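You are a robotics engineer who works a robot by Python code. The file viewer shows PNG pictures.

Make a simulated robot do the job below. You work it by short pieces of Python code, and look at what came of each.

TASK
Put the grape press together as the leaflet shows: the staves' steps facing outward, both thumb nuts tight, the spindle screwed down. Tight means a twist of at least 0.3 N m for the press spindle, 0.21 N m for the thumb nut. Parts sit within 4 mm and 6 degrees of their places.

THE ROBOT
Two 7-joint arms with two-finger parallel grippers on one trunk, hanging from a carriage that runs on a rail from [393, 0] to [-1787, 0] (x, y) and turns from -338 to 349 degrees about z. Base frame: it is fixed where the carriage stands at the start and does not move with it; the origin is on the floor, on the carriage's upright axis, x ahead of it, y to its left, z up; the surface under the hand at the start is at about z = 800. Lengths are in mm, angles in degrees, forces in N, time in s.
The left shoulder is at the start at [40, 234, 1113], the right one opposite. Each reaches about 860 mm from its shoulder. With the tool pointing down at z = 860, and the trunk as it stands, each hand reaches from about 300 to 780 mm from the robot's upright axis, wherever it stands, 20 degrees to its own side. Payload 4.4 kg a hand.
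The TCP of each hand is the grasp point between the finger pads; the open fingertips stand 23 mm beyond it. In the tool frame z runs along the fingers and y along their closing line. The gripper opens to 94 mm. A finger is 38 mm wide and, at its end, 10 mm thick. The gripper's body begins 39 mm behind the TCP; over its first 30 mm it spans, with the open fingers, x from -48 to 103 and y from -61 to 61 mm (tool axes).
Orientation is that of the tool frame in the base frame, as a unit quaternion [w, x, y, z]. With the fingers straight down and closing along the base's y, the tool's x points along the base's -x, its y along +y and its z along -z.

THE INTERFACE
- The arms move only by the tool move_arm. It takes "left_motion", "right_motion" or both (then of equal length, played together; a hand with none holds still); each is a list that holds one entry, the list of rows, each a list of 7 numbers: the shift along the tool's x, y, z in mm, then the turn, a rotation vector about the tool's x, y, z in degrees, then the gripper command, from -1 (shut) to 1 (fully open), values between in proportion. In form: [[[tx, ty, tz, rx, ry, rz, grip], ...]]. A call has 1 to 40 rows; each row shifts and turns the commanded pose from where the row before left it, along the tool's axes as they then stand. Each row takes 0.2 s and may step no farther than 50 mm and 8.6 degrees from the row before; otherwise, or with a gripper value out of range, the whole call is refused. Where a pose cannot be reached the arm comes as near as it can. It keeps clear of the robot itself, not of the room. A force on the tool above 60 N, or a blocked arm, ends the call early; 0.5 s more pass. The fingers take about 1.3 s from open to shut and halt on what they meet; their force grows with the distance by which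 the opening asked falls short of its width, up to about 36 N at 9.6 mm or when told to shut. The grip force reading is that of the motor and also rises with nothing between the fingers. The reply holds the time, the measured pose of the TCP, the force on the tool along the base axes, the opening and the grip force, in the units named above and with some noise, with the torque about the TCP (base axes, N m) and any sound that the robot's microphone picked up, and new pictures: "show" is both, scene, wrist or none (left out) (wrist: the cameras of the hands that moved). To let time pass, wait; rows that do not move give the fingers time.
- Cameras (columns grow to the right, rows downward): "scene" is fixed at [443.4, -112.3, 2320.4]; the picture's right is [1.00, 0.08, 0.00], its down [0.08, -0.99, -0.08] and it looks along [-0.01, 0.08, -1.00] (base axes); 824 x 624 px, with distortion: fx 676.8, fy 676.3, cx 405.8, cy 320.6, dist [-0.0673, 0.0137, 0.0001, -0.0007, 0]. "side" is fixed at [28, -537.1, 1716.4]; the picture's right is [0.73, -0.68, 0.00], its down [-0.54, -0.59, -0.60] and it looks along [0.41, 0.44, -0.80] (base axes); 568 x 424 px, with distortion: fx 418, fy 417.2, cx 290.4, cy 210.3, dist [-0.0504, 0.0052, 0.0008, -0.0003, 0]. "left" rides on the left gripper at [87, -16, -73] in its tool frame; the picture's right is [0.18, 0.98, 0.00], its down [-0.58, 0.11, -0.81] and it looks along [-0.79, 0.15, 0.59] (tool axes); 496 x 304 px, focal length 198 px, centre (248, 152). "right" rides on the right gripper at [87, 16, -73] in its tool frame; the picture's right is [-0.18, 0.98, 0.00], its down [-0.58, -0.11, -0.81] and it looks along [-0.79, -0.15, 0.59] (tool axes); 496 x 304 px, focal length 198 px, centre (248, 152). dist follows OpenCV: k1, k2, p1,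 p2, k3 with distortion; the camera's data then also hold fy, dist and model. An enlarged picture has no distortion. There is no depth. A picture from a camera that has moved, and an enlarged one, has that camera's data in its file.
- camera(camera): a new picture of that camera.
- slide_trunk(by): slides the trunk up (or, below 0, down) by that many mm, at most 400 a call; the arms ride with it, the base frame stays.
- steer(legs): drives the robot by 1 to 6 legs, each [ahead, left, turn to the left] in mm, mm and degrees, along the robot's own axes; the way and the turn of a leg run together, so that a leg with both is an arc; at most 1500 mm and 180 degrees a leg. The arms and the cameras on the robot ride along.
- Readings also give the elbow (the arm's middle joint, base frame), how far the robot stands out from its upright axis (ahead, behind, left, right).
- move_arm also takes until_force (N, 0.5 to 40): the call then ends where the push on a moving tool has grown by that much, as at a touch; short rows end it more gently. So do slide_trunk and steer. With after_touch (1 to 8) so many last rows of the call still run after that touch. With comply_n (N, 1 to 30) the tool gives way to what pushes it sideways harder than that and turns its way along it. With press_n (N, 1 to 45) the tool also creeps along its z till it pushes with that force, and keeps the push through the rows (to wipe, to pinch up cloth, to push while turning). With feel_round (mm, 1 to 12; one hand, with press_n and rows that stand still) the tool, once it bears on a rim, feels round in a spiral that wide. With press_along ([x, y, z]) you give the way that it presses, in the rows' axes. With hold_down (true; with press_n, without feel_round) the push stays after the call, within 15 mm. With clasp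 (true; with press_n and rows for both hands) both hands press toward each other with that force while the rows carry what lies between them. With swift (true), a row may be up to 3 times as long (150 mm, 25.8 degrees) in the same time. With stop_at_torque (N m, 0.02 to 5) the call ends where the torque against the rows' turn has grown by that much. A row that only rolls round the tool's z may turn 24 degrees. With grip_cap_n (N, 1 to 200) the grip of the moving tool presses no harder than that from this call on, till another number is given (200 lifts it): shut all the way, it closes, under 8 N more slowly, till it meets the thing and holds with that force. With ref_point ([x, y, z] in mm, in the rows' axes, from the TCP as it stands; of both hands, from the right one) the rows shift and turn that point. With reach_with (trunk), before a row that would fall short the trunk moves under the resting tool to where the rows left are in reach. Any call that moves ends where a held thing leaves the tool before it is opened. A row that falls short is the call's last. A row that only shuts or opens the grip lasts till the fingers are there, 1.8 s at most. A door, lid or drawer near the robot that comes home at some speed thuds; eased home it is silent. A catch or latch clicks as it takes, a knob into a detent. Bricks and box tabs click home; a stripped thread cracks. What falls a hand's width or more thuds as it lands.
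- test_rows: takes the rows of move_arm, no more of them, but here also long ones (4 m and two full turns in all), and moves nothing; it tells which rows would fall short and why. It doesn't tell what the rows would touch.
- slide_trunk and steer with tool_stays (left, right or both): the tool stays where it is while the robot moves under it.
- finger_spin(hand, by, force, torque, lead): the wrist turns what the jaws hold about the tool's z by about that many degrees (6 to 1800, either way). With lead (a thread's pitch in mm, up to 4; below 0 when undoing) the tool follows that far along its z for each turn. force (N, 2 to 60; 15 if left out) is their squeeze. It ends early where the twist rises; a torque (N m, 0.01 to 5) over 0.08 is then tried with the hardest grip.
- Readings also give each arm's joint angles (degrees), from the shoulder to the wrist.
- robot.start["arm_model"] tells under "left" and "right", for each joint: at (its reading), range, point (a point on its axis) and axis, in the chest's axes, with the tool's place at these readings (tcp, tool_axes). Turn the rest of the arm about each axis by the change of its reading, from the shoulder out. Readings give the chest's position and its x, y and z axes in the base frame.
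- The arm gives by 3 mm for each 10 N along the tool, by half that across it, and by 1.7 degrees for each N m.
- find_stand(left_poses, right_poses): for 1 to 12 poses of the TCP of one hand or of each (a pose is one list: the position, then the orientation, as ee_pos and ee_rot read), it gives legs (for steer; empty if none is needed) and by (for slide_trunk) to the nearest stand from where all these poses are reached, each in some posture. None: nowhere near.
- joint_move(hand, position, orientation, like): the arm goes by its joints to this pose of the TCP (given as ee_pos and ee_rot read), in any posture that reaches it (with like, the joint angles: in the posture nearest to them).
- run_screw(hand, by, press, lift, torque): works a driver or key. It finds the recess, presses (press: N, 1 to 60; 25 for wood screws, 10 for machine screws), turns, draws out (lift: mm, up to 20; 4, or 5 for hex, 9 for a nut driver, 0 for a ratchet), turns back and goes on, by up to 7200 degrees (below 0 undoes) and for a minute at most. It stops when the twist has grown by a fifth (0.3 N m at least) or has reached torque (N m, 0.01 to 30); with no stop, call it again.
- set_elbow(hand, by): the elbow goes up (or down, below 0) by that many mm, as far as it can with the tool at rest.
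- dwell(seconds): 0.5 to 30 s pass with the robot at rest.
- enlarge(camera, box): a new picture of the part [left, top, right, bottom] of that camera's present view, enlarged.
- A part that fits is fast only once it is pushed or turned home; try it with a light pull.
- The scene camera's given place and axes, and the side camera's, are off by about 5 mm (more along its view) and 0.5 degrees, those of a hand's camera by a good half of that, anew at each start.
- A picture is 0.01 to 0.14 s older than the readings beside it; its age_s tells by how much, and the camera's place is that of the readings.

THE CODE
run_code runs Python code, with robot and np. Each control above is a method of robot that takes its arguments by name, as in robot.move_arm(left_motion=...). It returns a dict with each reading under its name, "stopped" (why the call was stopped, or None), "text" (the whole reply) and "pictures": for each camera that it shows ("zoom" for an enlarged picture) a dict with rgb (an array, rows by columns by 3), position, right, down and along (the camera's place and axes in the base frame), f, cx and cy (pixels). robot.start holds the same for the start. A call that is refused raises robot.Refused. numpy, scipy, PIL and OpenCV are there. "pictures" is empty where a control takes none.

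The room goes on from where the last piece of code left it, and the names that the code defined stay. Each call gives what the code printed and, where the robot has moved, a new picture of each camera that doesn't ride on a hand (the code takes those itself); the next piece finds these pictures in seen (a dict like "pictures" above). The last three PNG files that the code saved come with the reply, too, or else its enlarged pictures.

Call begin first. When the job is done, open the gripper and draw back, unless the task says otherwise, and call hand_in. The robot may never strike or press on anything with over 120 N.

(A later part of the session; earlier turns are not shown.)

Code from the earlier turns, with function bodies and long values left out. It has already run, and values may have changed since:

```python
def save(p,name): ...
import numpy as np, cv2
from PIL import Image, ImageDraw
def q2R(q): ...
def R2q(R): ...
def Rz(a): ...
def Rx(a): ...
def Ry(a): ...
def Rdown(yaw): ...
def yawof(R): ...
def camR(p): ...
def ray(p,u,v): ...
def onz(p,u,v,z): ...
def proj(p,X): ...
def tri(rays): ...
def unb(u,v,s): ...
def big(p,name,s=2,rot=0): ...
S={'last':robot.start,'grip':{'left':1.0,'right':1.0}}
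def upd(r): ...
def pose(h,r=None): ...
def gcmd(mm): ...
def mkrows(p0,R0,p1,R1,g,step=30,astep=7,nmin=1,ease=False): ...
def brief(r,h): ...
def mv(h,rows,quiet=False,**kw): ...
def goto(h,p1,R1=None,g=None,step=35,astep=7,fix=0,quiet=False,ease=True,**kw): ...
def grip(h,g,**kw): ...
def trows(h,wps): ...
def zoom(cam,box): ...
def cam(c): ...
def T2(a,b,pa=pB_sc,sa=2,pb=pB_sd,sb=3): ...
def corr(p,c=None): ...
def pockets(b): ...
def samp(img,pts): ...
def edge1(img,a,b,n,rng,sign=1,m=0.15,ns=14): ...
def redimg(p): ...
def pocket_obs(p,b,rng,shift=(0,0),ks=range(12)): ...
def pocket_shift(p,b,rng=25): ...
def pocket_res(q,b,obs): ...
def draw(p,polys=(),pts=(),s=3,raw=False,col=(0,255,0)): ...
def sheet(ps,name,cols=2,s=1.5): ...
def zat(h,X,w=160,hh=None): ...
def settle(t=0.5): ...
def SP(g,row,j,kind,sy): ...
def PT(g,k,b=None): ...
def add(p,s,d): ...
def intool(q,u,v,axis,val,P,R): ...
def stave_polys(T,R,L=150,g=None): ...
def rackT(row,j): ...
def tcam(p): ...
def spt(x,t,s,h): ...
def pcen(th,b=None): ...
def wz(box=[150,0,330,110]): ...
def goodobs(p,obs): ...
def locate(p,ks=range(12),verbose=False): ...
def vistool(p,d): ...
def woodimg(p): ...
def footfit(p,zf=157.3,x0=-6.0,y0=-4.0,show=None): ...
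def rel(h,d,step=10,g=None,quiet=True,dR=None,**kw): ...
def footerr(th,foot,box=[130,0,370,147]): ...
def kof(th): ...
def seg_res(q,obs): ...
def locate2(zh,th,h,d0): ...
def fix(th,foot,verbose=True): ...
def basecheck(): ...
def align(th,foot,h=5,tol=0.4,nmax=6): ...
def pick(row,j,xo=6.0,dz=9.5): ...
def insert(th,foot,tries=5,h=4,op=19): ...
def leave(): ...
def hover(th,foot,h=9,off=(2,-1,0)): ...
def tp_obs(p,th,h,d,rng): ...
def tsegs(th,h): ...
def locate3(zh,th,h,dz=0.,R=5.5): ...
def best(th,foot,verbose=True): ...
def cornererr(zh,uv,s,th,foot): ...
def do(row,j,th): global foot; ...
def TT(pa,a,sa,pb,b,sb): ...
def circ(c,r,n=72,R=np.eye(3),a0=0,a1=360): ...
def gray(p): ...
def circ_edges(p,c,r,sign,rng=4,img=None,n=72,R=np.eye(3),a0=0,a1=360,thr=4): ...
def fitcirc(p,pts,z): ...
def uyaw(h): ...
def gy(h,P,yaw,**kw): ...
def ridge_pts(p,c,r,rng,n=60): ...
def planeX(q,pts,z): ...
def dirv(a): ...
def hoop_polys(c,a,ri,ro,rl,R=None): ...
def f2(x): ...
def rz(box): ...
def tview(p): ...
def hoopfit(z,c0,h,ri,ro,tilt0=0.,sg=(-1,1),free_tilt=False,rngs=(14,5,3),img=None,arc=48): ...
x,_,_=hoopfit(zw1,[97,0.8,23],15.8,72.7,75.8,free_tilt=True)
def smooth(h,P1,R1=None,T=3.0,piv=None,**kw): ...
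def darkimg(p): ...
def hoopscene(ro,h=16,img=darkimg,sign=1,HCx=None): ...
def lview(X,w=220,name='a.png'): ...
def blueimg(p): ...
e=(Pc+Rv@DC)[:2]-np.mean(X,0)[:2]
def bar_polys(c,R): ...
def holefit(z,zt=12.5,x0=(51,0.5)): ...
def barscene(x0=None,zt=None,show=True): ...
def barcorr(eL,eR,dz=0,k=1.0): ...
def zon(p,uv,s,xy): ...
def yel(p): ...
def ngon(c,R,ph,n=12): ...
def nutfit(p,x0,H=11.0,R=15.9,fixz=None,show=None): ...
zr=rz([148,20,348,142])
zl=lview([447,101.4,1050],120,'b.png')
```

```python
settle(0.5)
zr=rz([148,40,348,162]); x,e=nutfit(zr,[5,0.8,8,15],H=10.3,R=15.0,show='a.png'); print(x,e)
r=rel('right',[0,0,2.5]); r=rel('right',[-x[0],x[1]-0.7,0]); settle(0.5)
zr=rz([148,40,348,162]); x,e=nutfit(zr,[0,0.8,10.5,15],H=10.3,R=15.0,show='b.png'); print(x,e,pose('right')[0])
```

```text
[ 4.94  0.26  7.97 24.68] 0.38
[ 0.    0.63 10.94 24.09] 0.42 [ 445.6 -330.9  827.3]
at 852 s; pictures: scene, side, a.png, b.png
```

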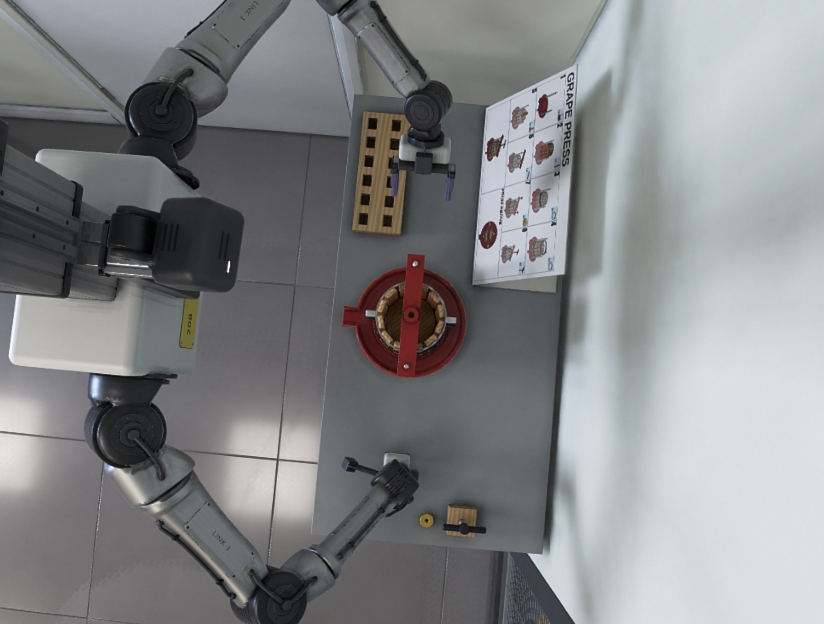

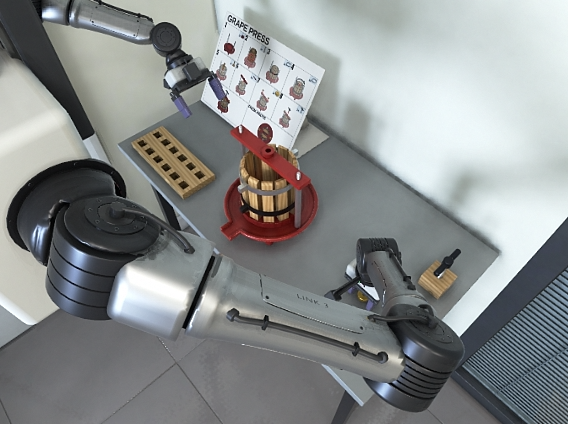

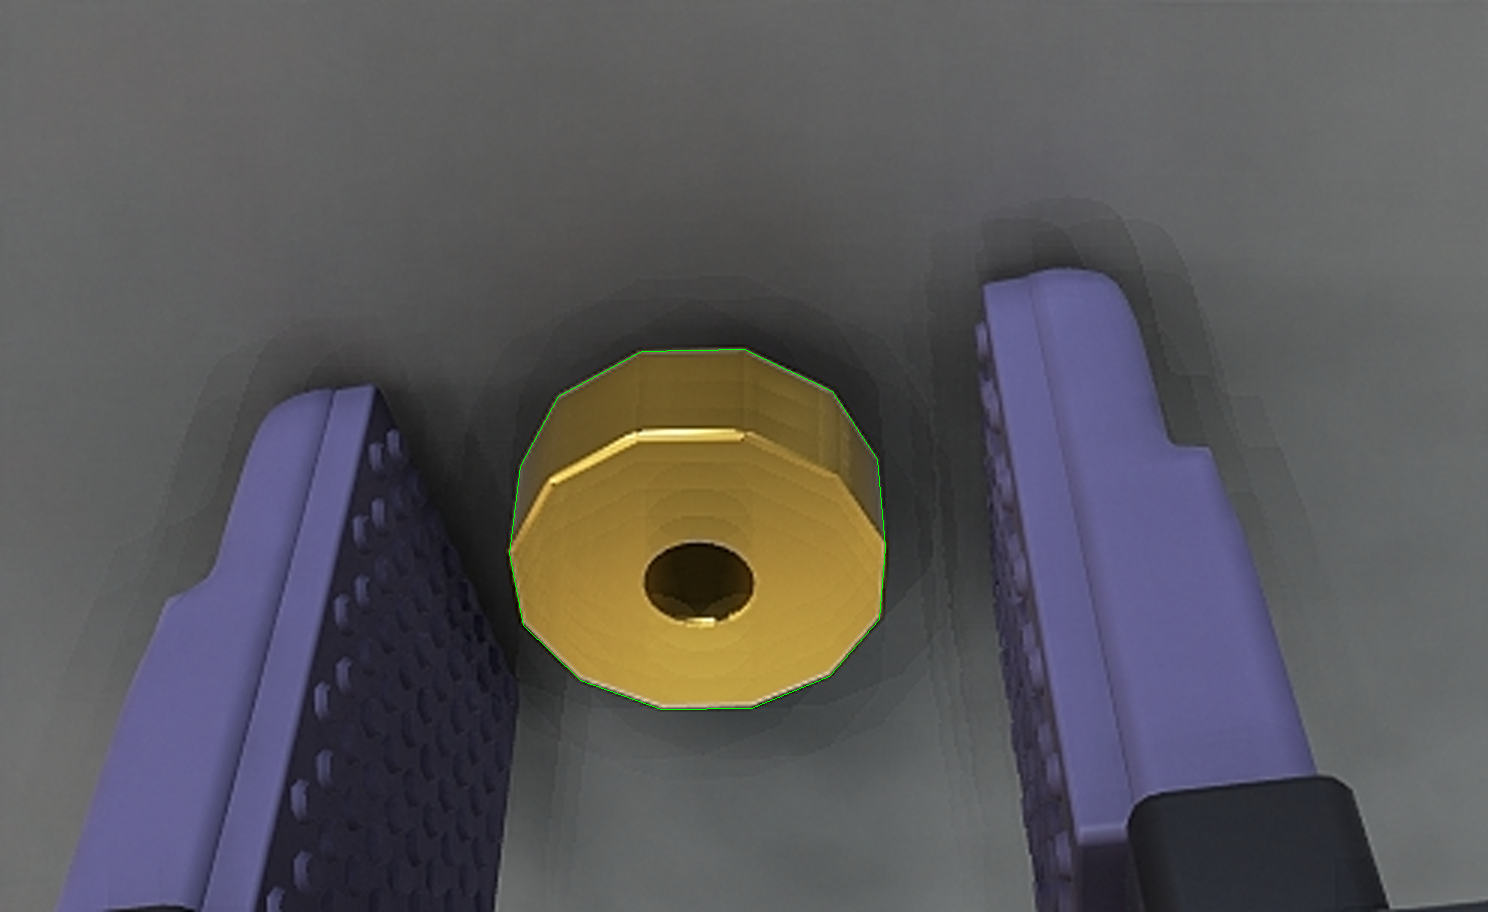

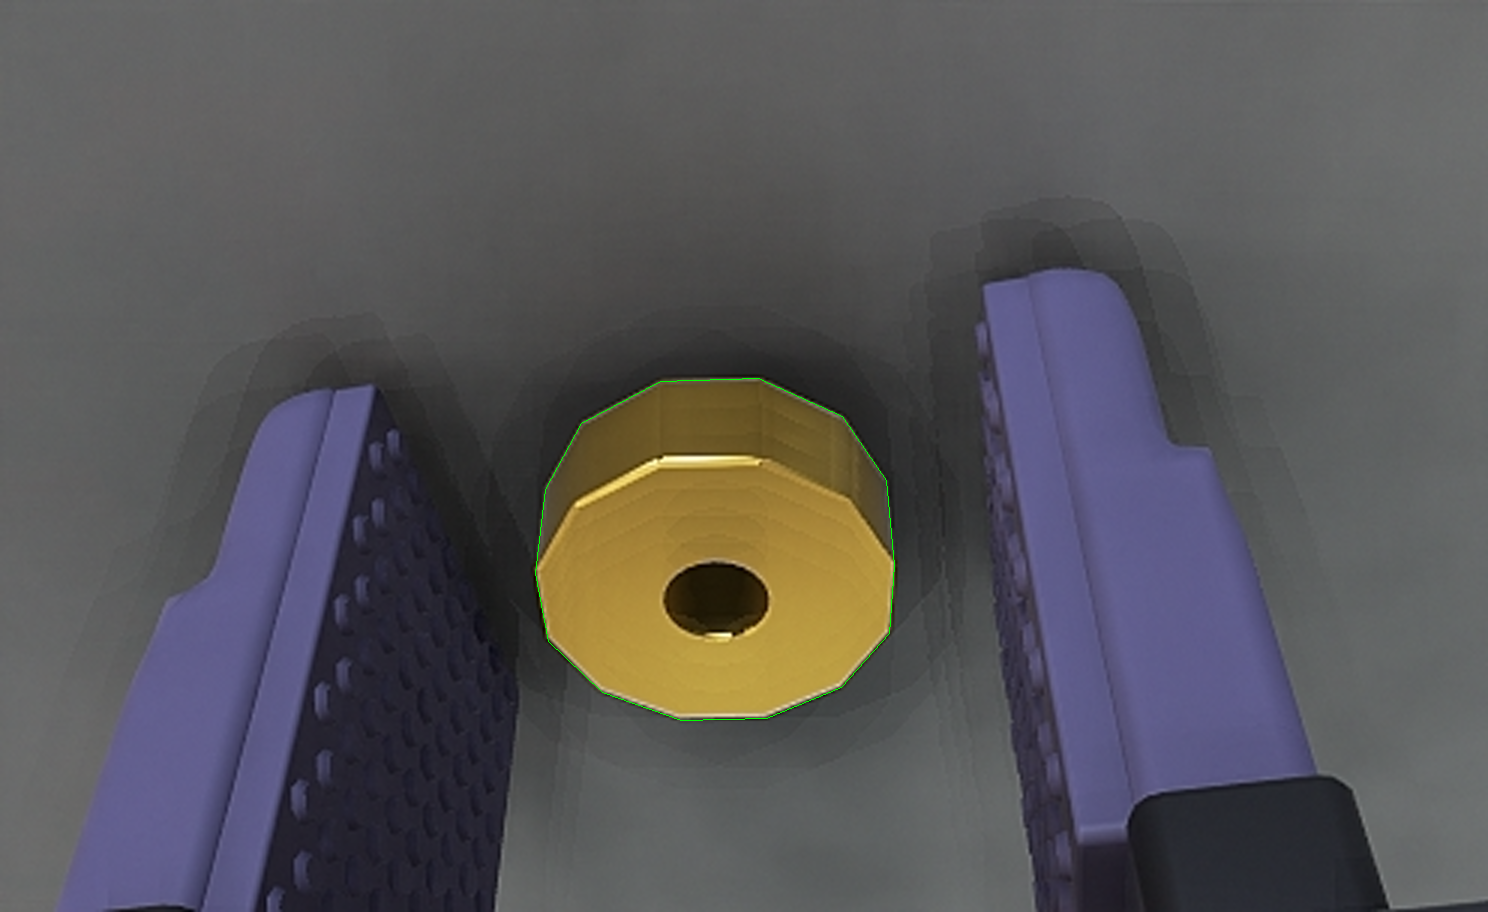

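```python
r=mv('right',[[0,0,0,0,0,4.5,S['grip']['right']]]*2,quiet=True); settle(0.5)
zr=rz([148,40,348,162]); x,e=nutfit(zr,[0,0.8,10.5,15],H=10.3,R=15.0); print(x,e)
r=grip('right',-1.0)
r=rel('right',[0,0,40],step=8,quiet=False); settle(0.5)
zr=rz([148,40,348,162]); x,e=nutfit(zr,[0,0.8,10.5,15],H=10.3,R=15.0,fixz=10.9,show='c.png'); print(x,e)
r=goto('right',[450,-320,1120],0)
r=gy('right',[447,-100,1130],90)
r=gy('right',[447,101.4,1125],180)
r=goto('right',[447,101.4,1093],180,step=10); settle(0.5)
zr=rz([148,20,348,142]); big(zr,'a.png',3)
zl=lview([447,101.4,1050],100,'b.png')
```

```text
[-0.73  0.6  11.26 14.81] 0.37
t=854.8 right p=[ 444.9 -330.8  827.5] yaw=-9.4 tilt=0.4 F=[-0.3, 0.2, -0.1] T=[0.0, 0.03, -0.01] op=27.9 gf=36.1
t=856.2 right p=[ 443.1 -331.3  867.9] yaw=-9.4 tilt=0.3 F=[0.1, 0.1, -0.7] T=[0.0, 0.03, 0.0] op=27.9 gf=36.1
[-0.43  0.93 10.9  15.43] 0.76
t=859.0 right p=[ 447.9 -320.5 1120.9] yaw=-0.0 tilt=0.3 F=[0.3, -0.2, -0.5] T=[0.04, 0.01, -0.03] op=27.9 gf=35.8
t=862.4 right p=[ 447.5 -100.8 1128.6] yaw=90.1 tilt=0.2 F=[-1.2, 0.0, -0.8] T=[0.0, 0.0, 0.01] op=27.9 gf=36.2
t=865.8 right p=[ 447.4  101.9 1124.6] yaw=180.0 tilt=0.2 F=[0.4, 0.2, -0.5] T=[0.01, 0.0, 0.0] op=27.9 gf=35.9
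t=867.4 right p=[ 446.   102.2 1093.9] yaw=179.9 tilt=0.4 F=[-0.8, -0.8, -0.7] T=[0.02, -0.02, -0.01] op=27.9 gf=36.3
at 868 s; pictures: scene, side, c.png, a.png, b.png
```

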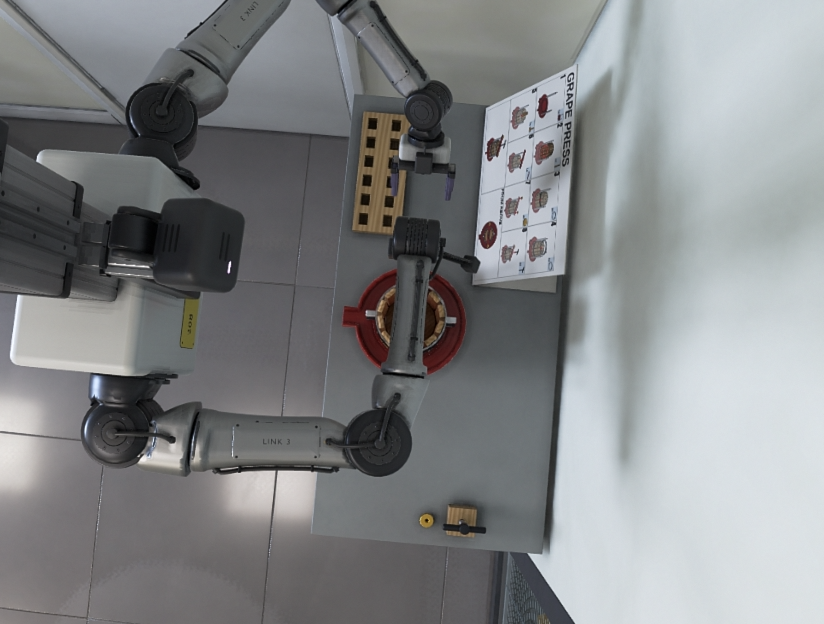

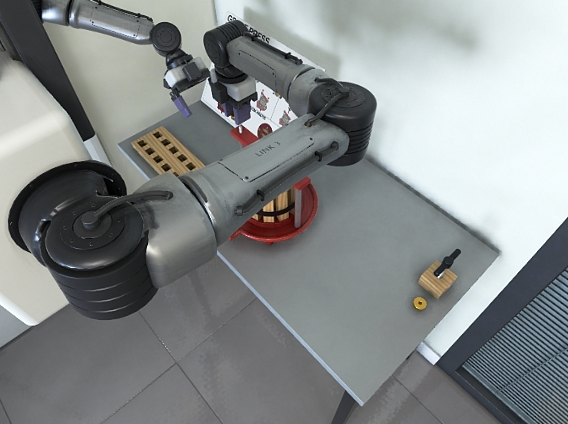

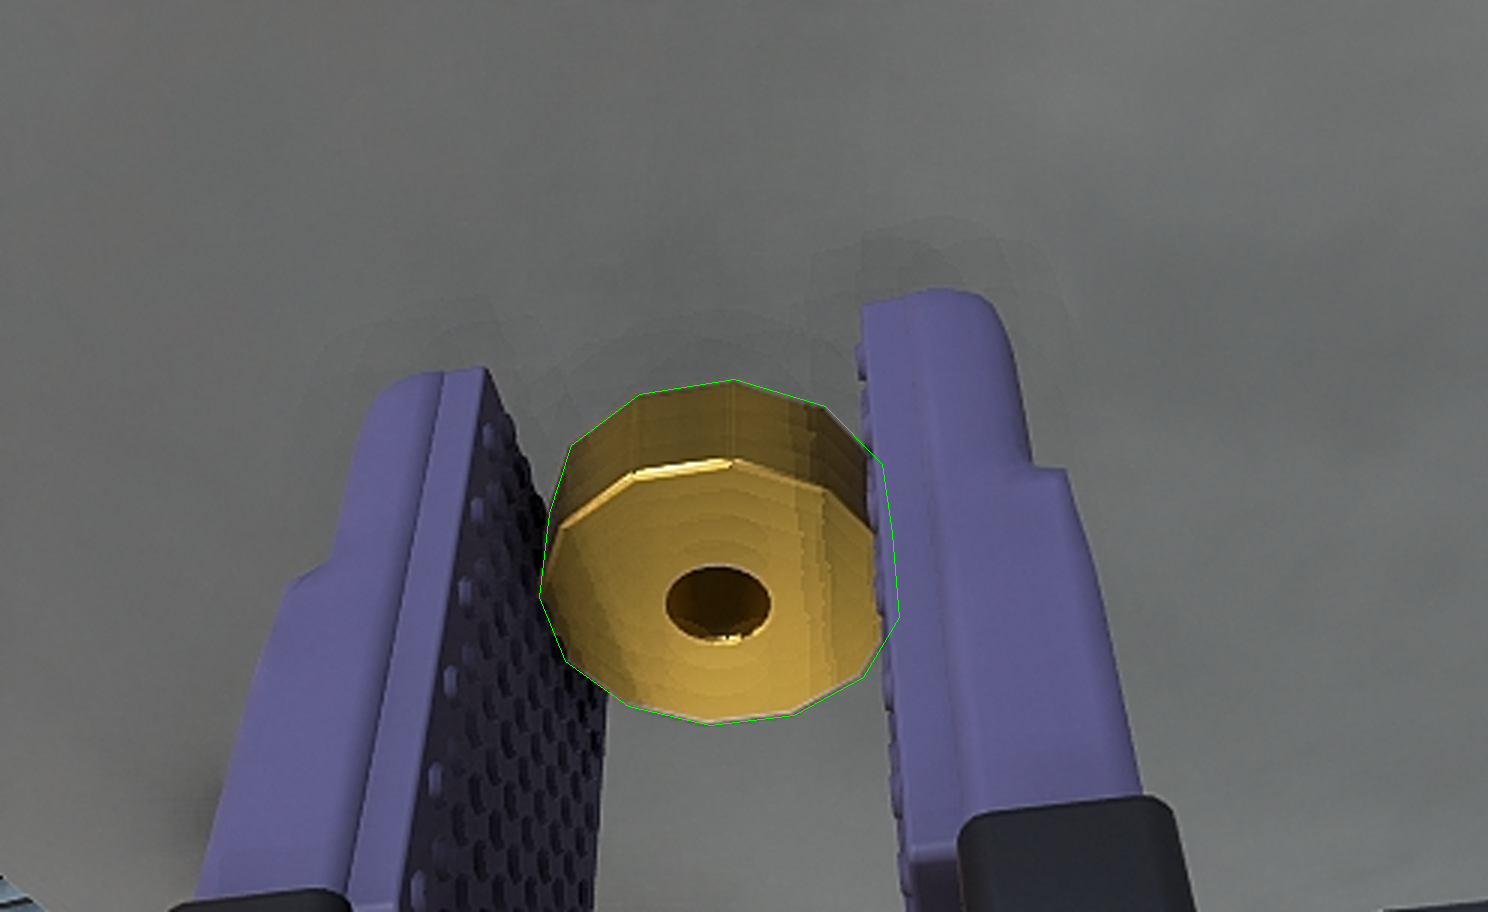

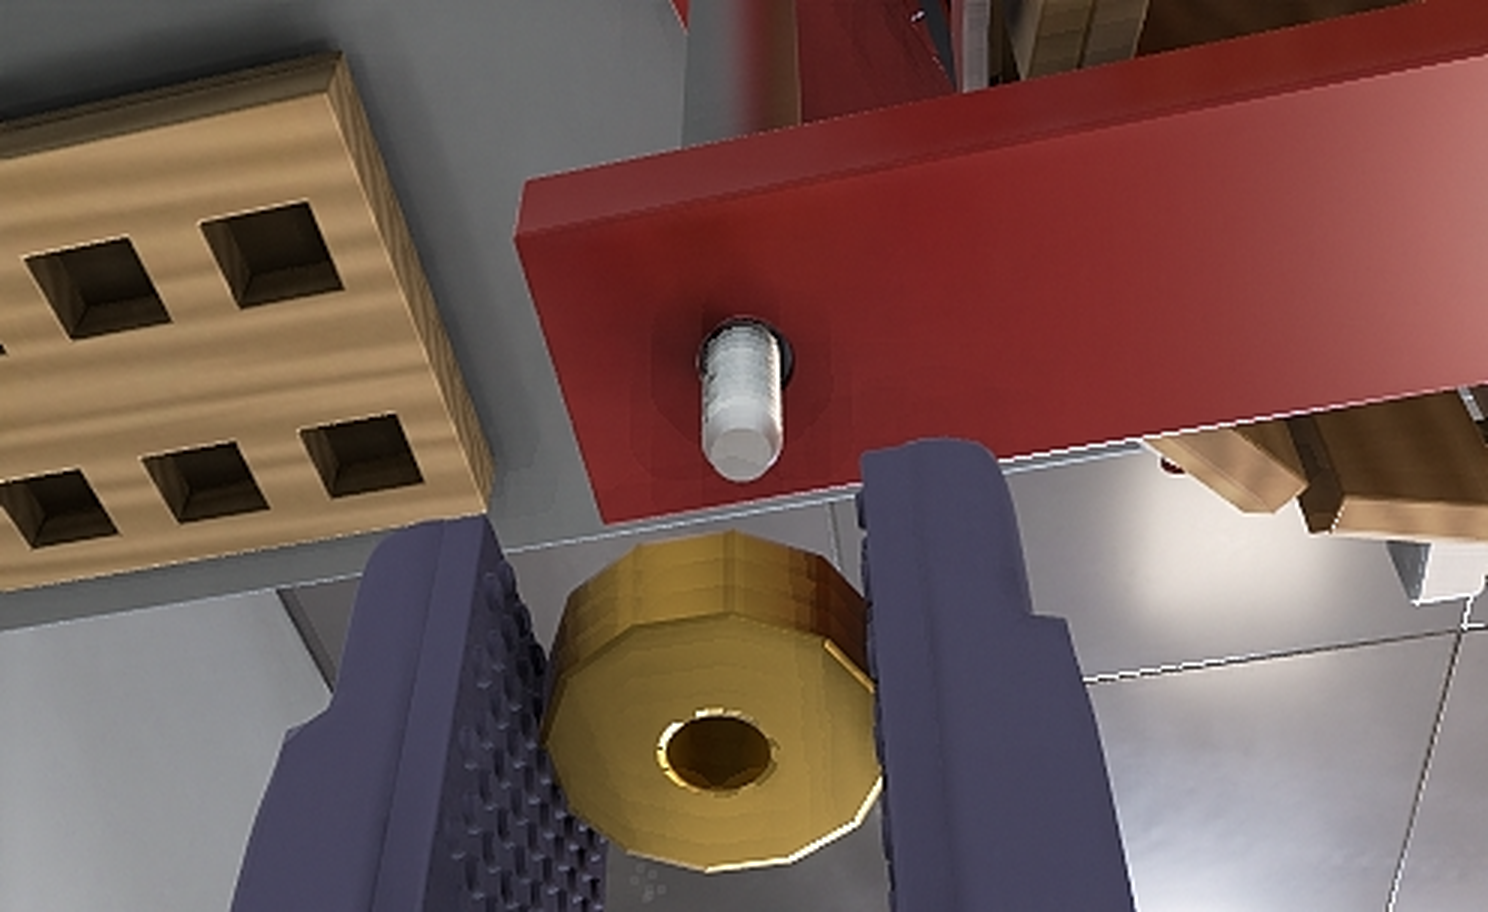

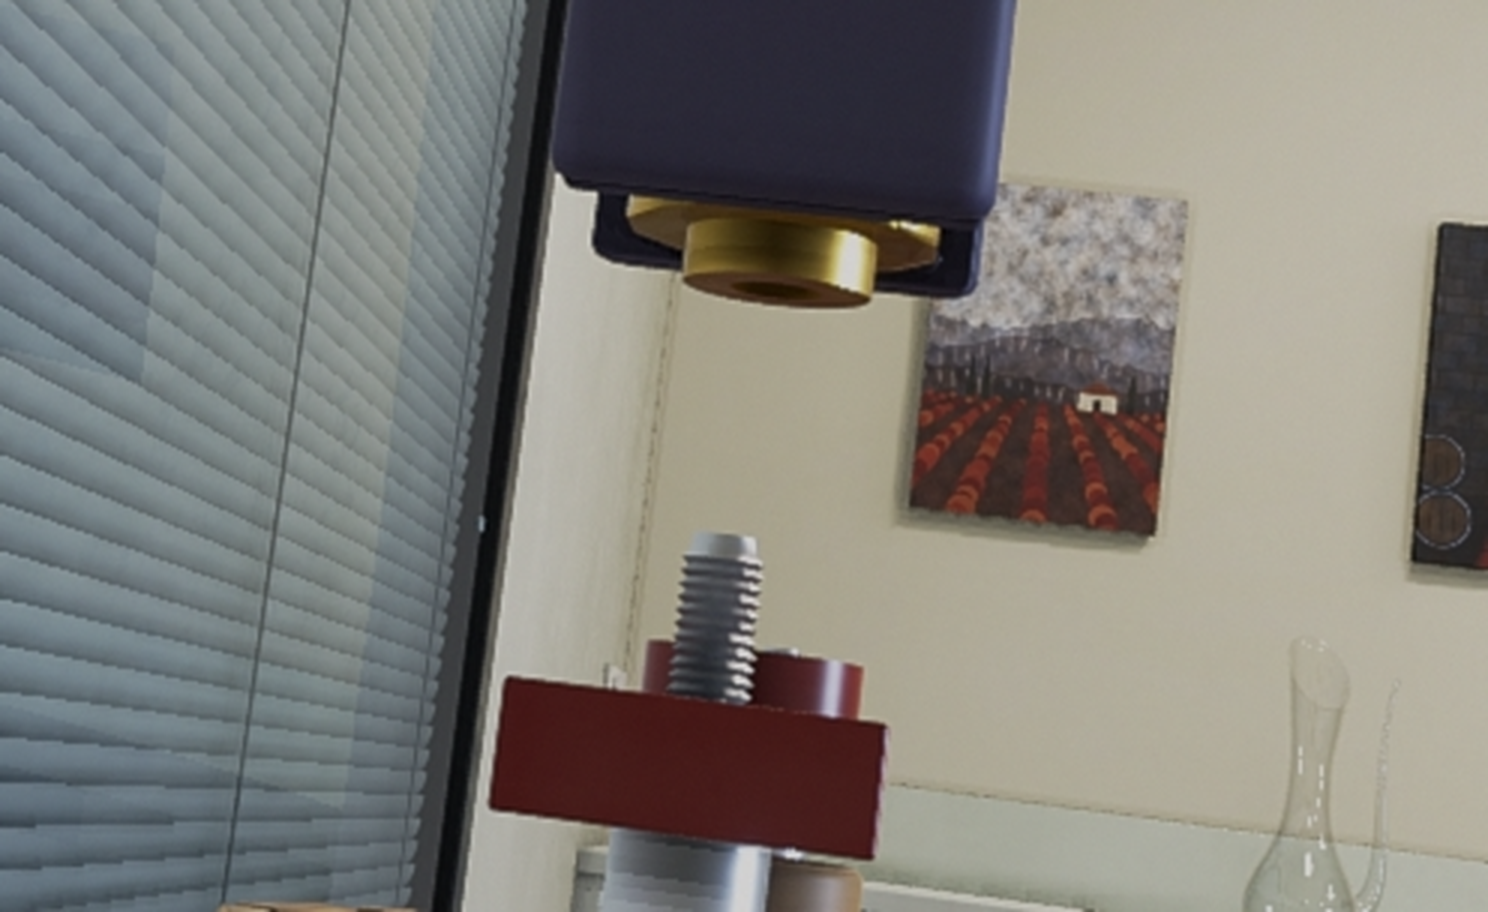

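```python
def lY(zl,uv,y):
    u,v=unb(1487-uv[0],911-uv[1],3); o,d=ray(corr(zl),u,v); return o+d*(y-o[1])/d[1]
N=lY(zl,(778,289),101.4); T_=lY(zl,(725,536),101.4); print(N,T_,N-T_, lY(zl,(682,281),101.4)-lY(zl,(873,297),101.4))
gap=(N-T_)[2]; q=tview(zr)
for zz in (26.9+gap-1,26.9+gap,26.9+gap+1): print(zz,onz(q,*unb(742,454,3),zz), [onz(q,*unb(u,v,3),zz+15.4).round(1) for u,v in [(515,238),(605,523),(1480,57),(1400,401)]])
print(pose('right'))
```

```text
[ 446.08  101.4  1066.14] [ 448.4   101.4  1042.03] [-2.32  0.   24.1 ] [18.24  0.   -0.36]
50.004236003544655 [ 1.43  3.17 50.  ] [array([ 18.6, -15.8,  65.4]), array([-14.5, -15.8,  65.4]), array([17.9, 72.5, 65.4]), array([-15.7,  71.1,  65.4])]
51.004236003544655 [ 0.77  3.05 51.  ] [array([ 18.2, -16. ,  66.4]), array([-15.2, -16. ,  66.4]), array([17.4, 72.9, 66.4]), array([-16.4,  71.4,  66.4])]
52.004236003544655 [ 0.11  2.93 52.  ] [array([ 17.7, -16.3,  67.4]), array([-15.9, -16.3,  67.4]), array([16.9, 73.3, 67.4]), array([-17.1,  71.8,  67.4])]
(array([ 445.9,  102. , 1093.9]), array([[ 1.  , -0.  ,  0.  ],
       [-0.  , -1.  ,  0.01],
       [ 0.  , -0.01, -1.  ]]))
at 868 s; pictures: none, as the robot has not moved
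```

```python
r=rel('right',[2.1,-2.1,0]); r=rel('right',[0,0,-21],step=3,until_force=3,quiet=False); settle(0.5)
zr=rz([148,20,348,142]); big(zr,'a.png',3)
zl=lview([447,101.4,1042],60,'b.png')
z1=zat('side',[447,101,1042],60); big(z1,'c.png',1.5)
```

```text
t=870.3 right p=[ 447.8  100.5 1072.3] yaw=179.9 tilt=0.3 F=[0.8, 0.9, -0.3] T=[0.01, 0.0, -0.01] op=27.9 gf=36.0
at 871 s; pictures: scene, side, a.png, b.png, c.png
```

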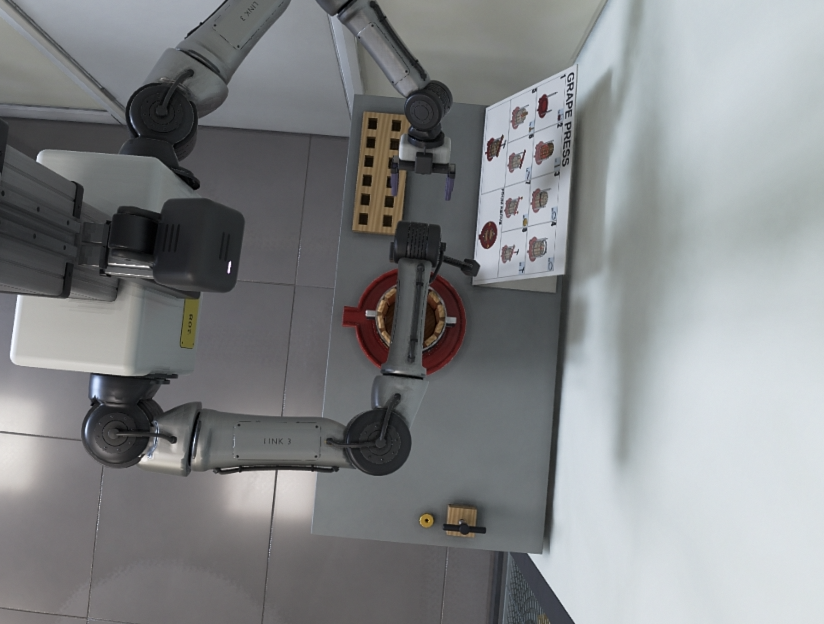

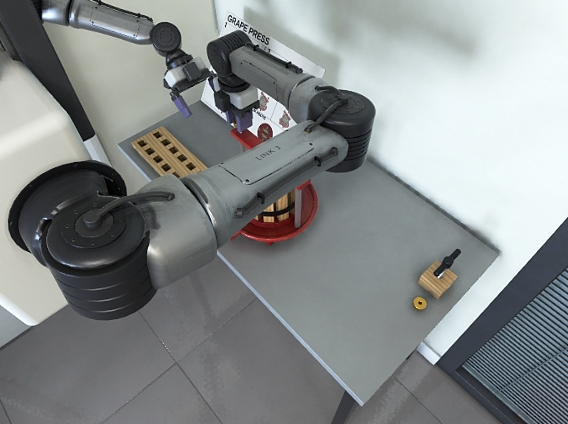

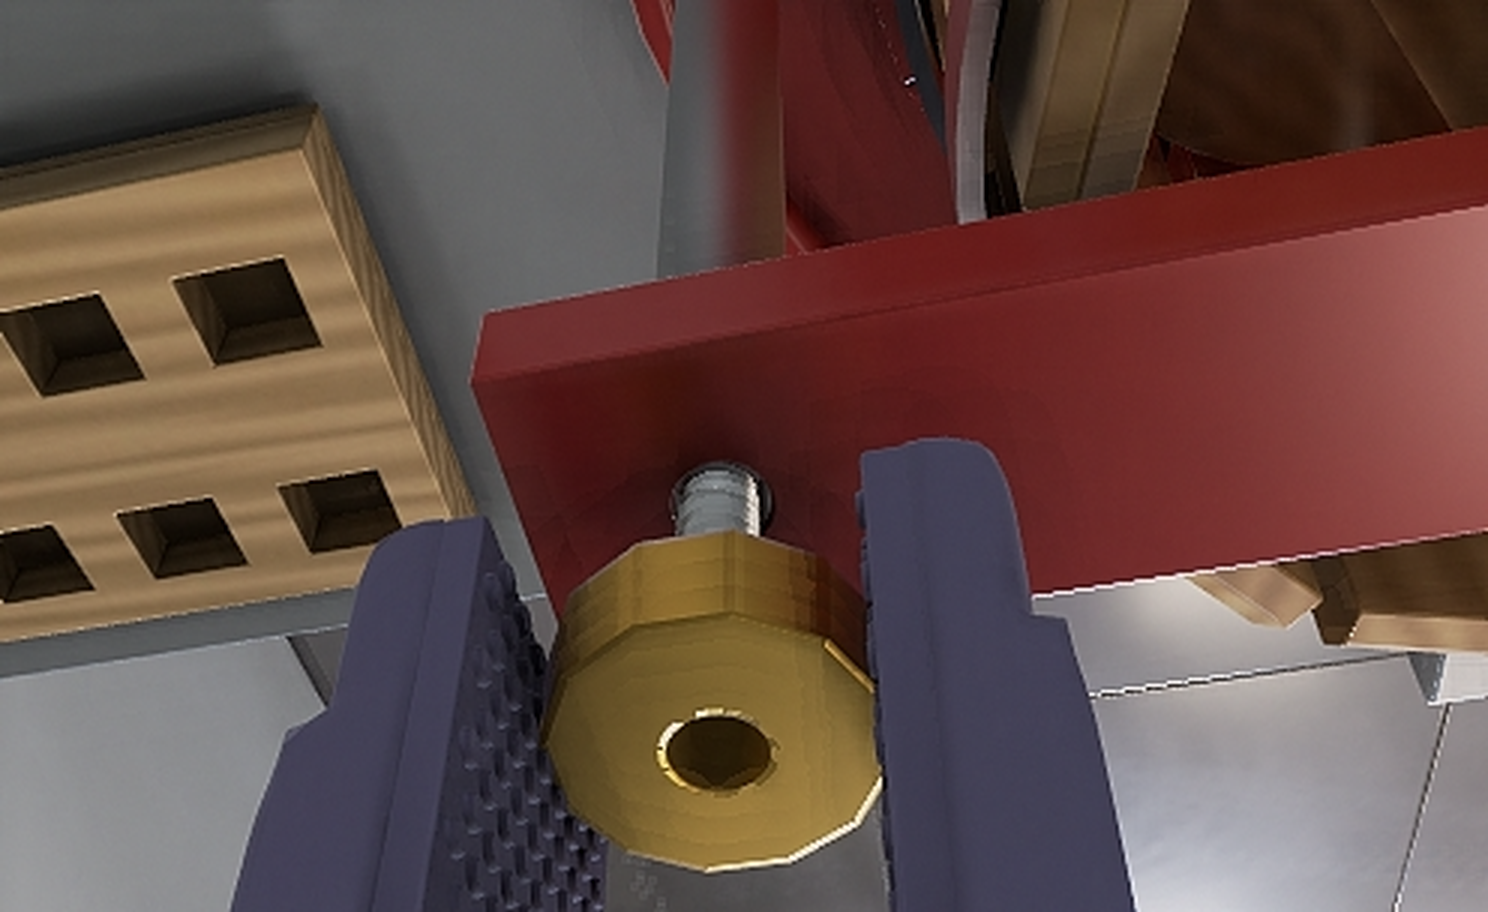

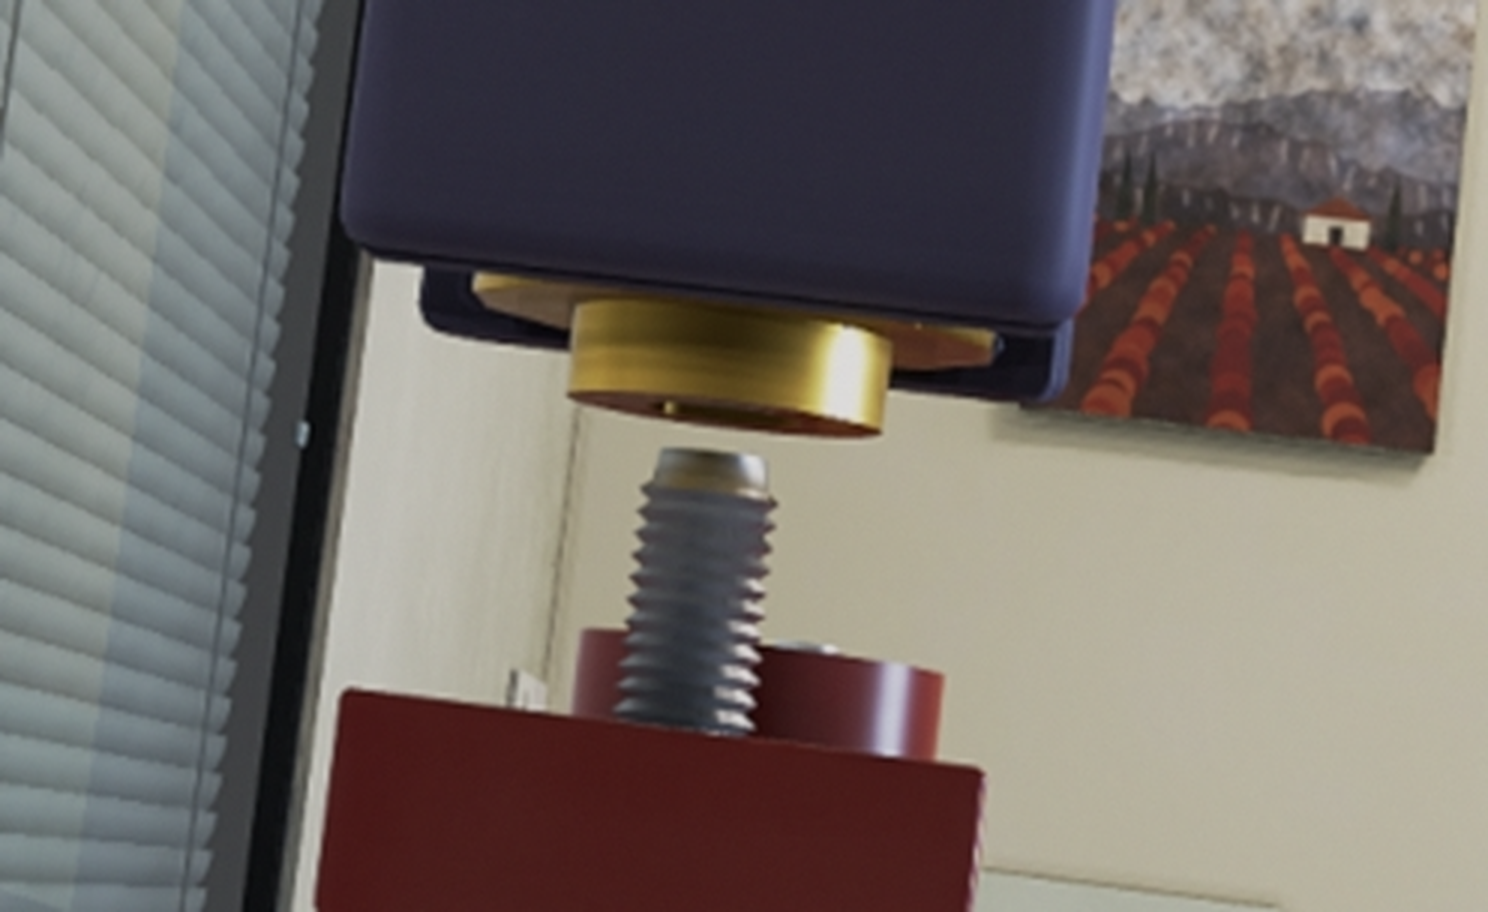

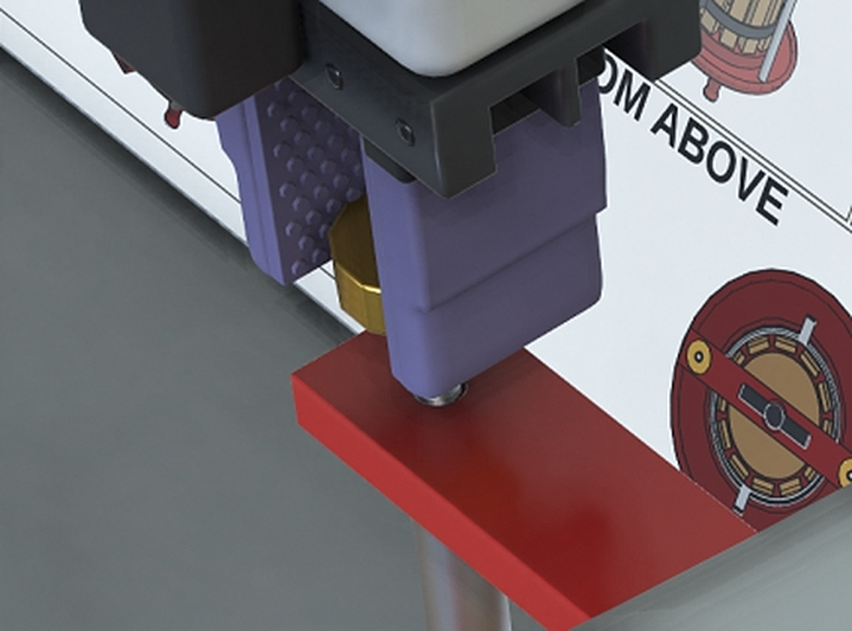

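```python
N=lY(zl,(724,414),101.4); T_=lY(zl,(713,453),101.4); d=N-T_; print(d)
q=tview(zr); zz=26.9+d[2]+15.4
c=onz(q,*unb(471,382,3),zz); print(c, 'stud in tool', c+np.array([0.77-18.2,3.05+16.0,0]))
sy=(c[1]+19.05)-0.85
r=rel('right',[-d[0],-sy,0]); 
r=rel('right',[0,0,-7],step=0.7,until_force=2.5,quiet=False); r=settle(0.6); brief(r,'right'); print(r['right_mean force'])
zl=lview([447,101.4,1042],60,'b.png')
```

```text
[-0.36  0.    2.27]
[ 16.74 -18.57  44.57] stud in tool [-0.69  0.48 44.57]
t=873.0 right p=[ 448.5   99.6 1069.7] yaw=179.9 tilt=0.3 F=[-0.5, 0.2, -0.3] T=[-0.01, -0.01, -0.01] op=27.8 gf=36.1 STOP:stopped in row 7 (right hand): the force on the tool changed by as much as was asked; the commanded pose now lies on the row's line, as far along as the tool got
t=873.5 right p=[ 448.5   99.6 1069.8] yaw=179.9 tilt=0.3 F=[-0.4, -0.6, -1.1] T=[-0.03, 0.01, -0.01] op=27.8 gf=35.9
[-0.45, -0.42, -0.87]
at 874 s; pictures: scene, side, b.png
```

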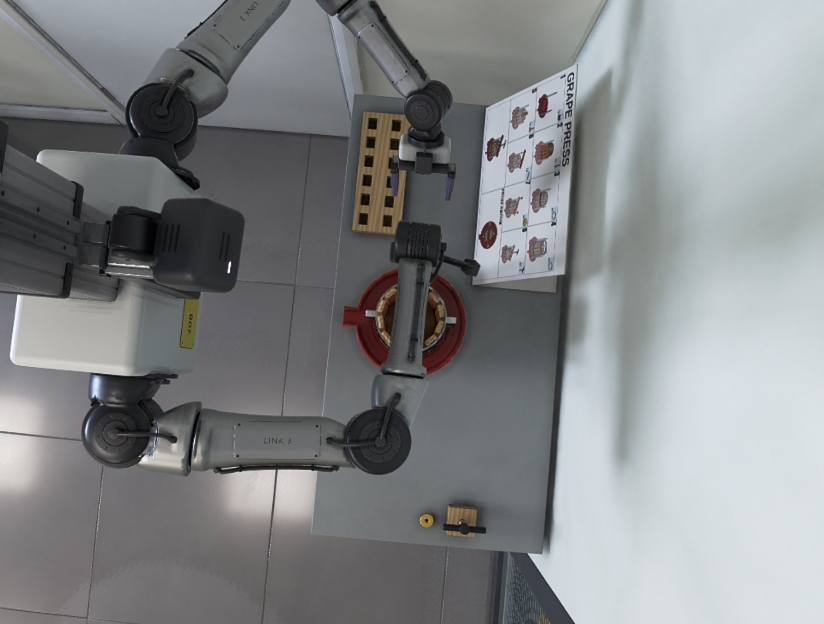

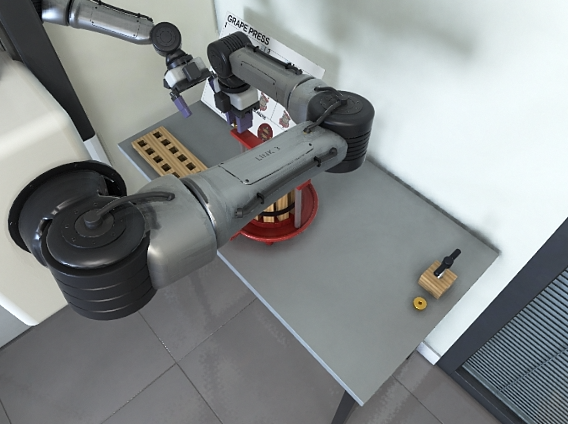

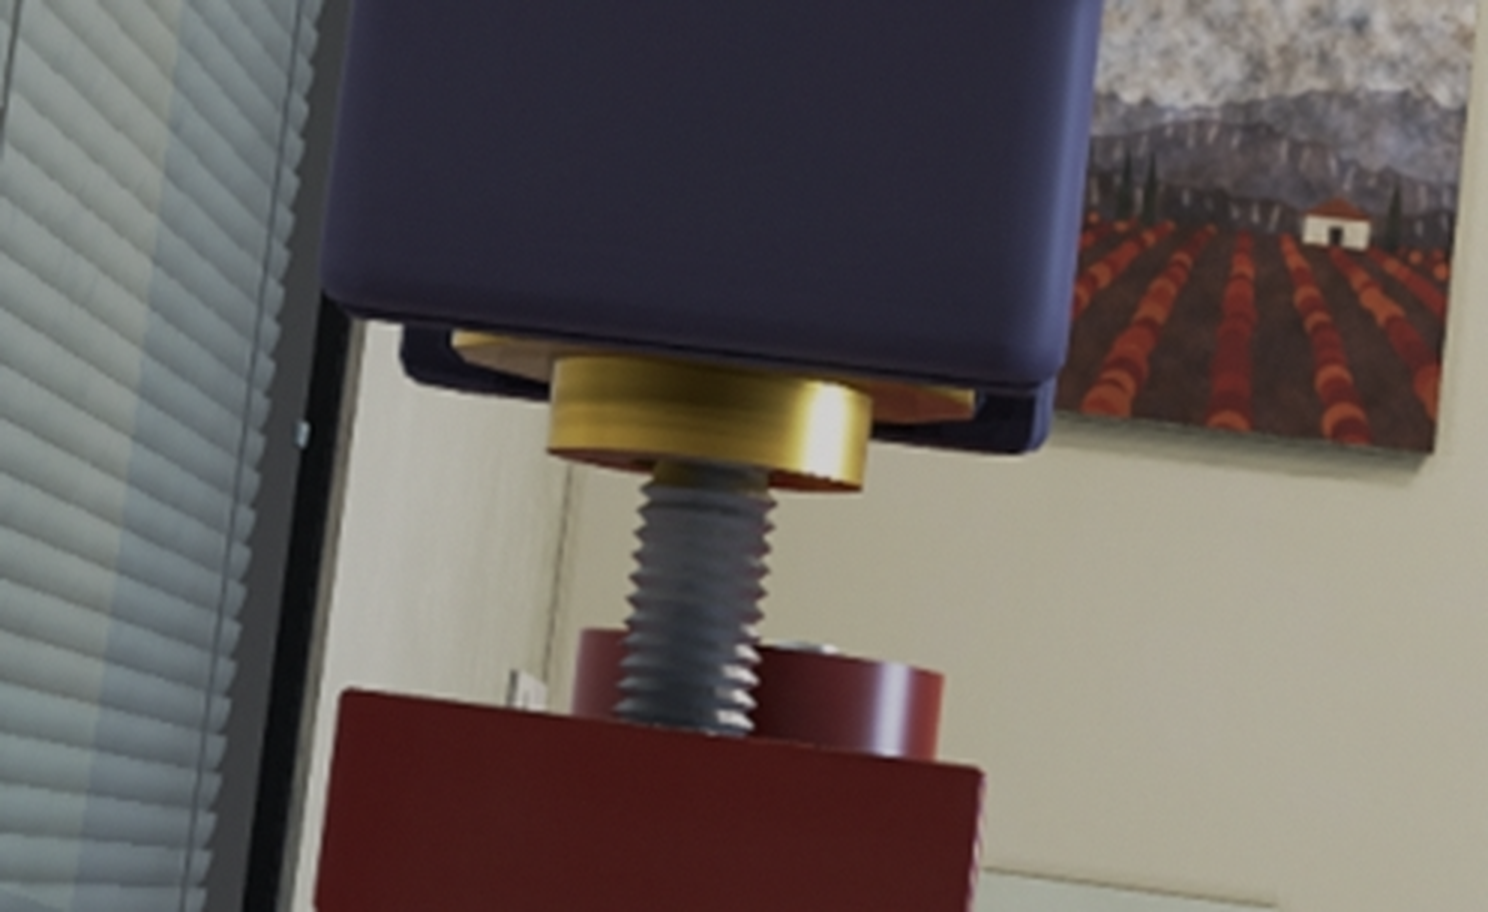

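```python
print(robot.start['arm_model']['right']['range'])
def roll(h,deg,step=10,lead=0,**kw):
    n=int(np.ceil(abs(deg)/step)); return mv(h,[[0,0,lead*deg/360/n,0,0,deg/n,S['grip'][h]]]*n,**kw)
def show(r,h='right'): print('   F',r.get(h+'_mean force',r[h+'_force']),'j7',r[h+'_joint angles'][6], [l for l in r['text'].split('\n') if ':' not in l or l.split(':')[0] in('sound','stopped','note')])
r=mv('right',[[0,0,0,0,0,0,-1]]*5,press_n=4); show(r)
r=roll('right',-60,press_n=4); show(r)
zl=lview([447,101.4,1042],60,'a.png')
r=roll('right',150,press_n=4,stop_at_torque=0.15); show(r)
zl=lview([447,101.4,1042],60,'b.png')
```

```text
[[-66.0, 170.0], [-23.0, 147.0], [-147.0, 147.0], [2.0, 144.0], [-164.0, 164.0], [-115.0, 115.0], [-172.0, 172.0]]
t=875.0 right p=[ 449.4  101.9 1063.1] yaw=179.9 tilt=0.4 F=[-0.1, -1.2, -0.4] T=[0.03, -0.01, 0.0] op=26.9 gf=35.8
   F [-0.12, -0.32, -0.51] j7 -91.4 []
t=876.6 right p=[ 450.   100.6 1058.5] yaw=-121.2 tilt=0.0 F=[-1.3, 2.4, 2.2] T=[0.05, 0.09, -0.68] op=27.2 gf=36.1
   F [-1.3, 2.4, 2.2] j7 -150.2 []
t=880.1 right p=[ 447.3   97.3 1058.1] yaw=90.3 tilt=0.2 F=[-4.4, -3.9, 3.4] T=[-0.11, -0.05, 0.08] op=27.1 gf=35.6
   F [-4.4, -3.9, 3.4] j7 -4.1 []
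at 880 s; pictures: scene, side, a.png, b.png
```

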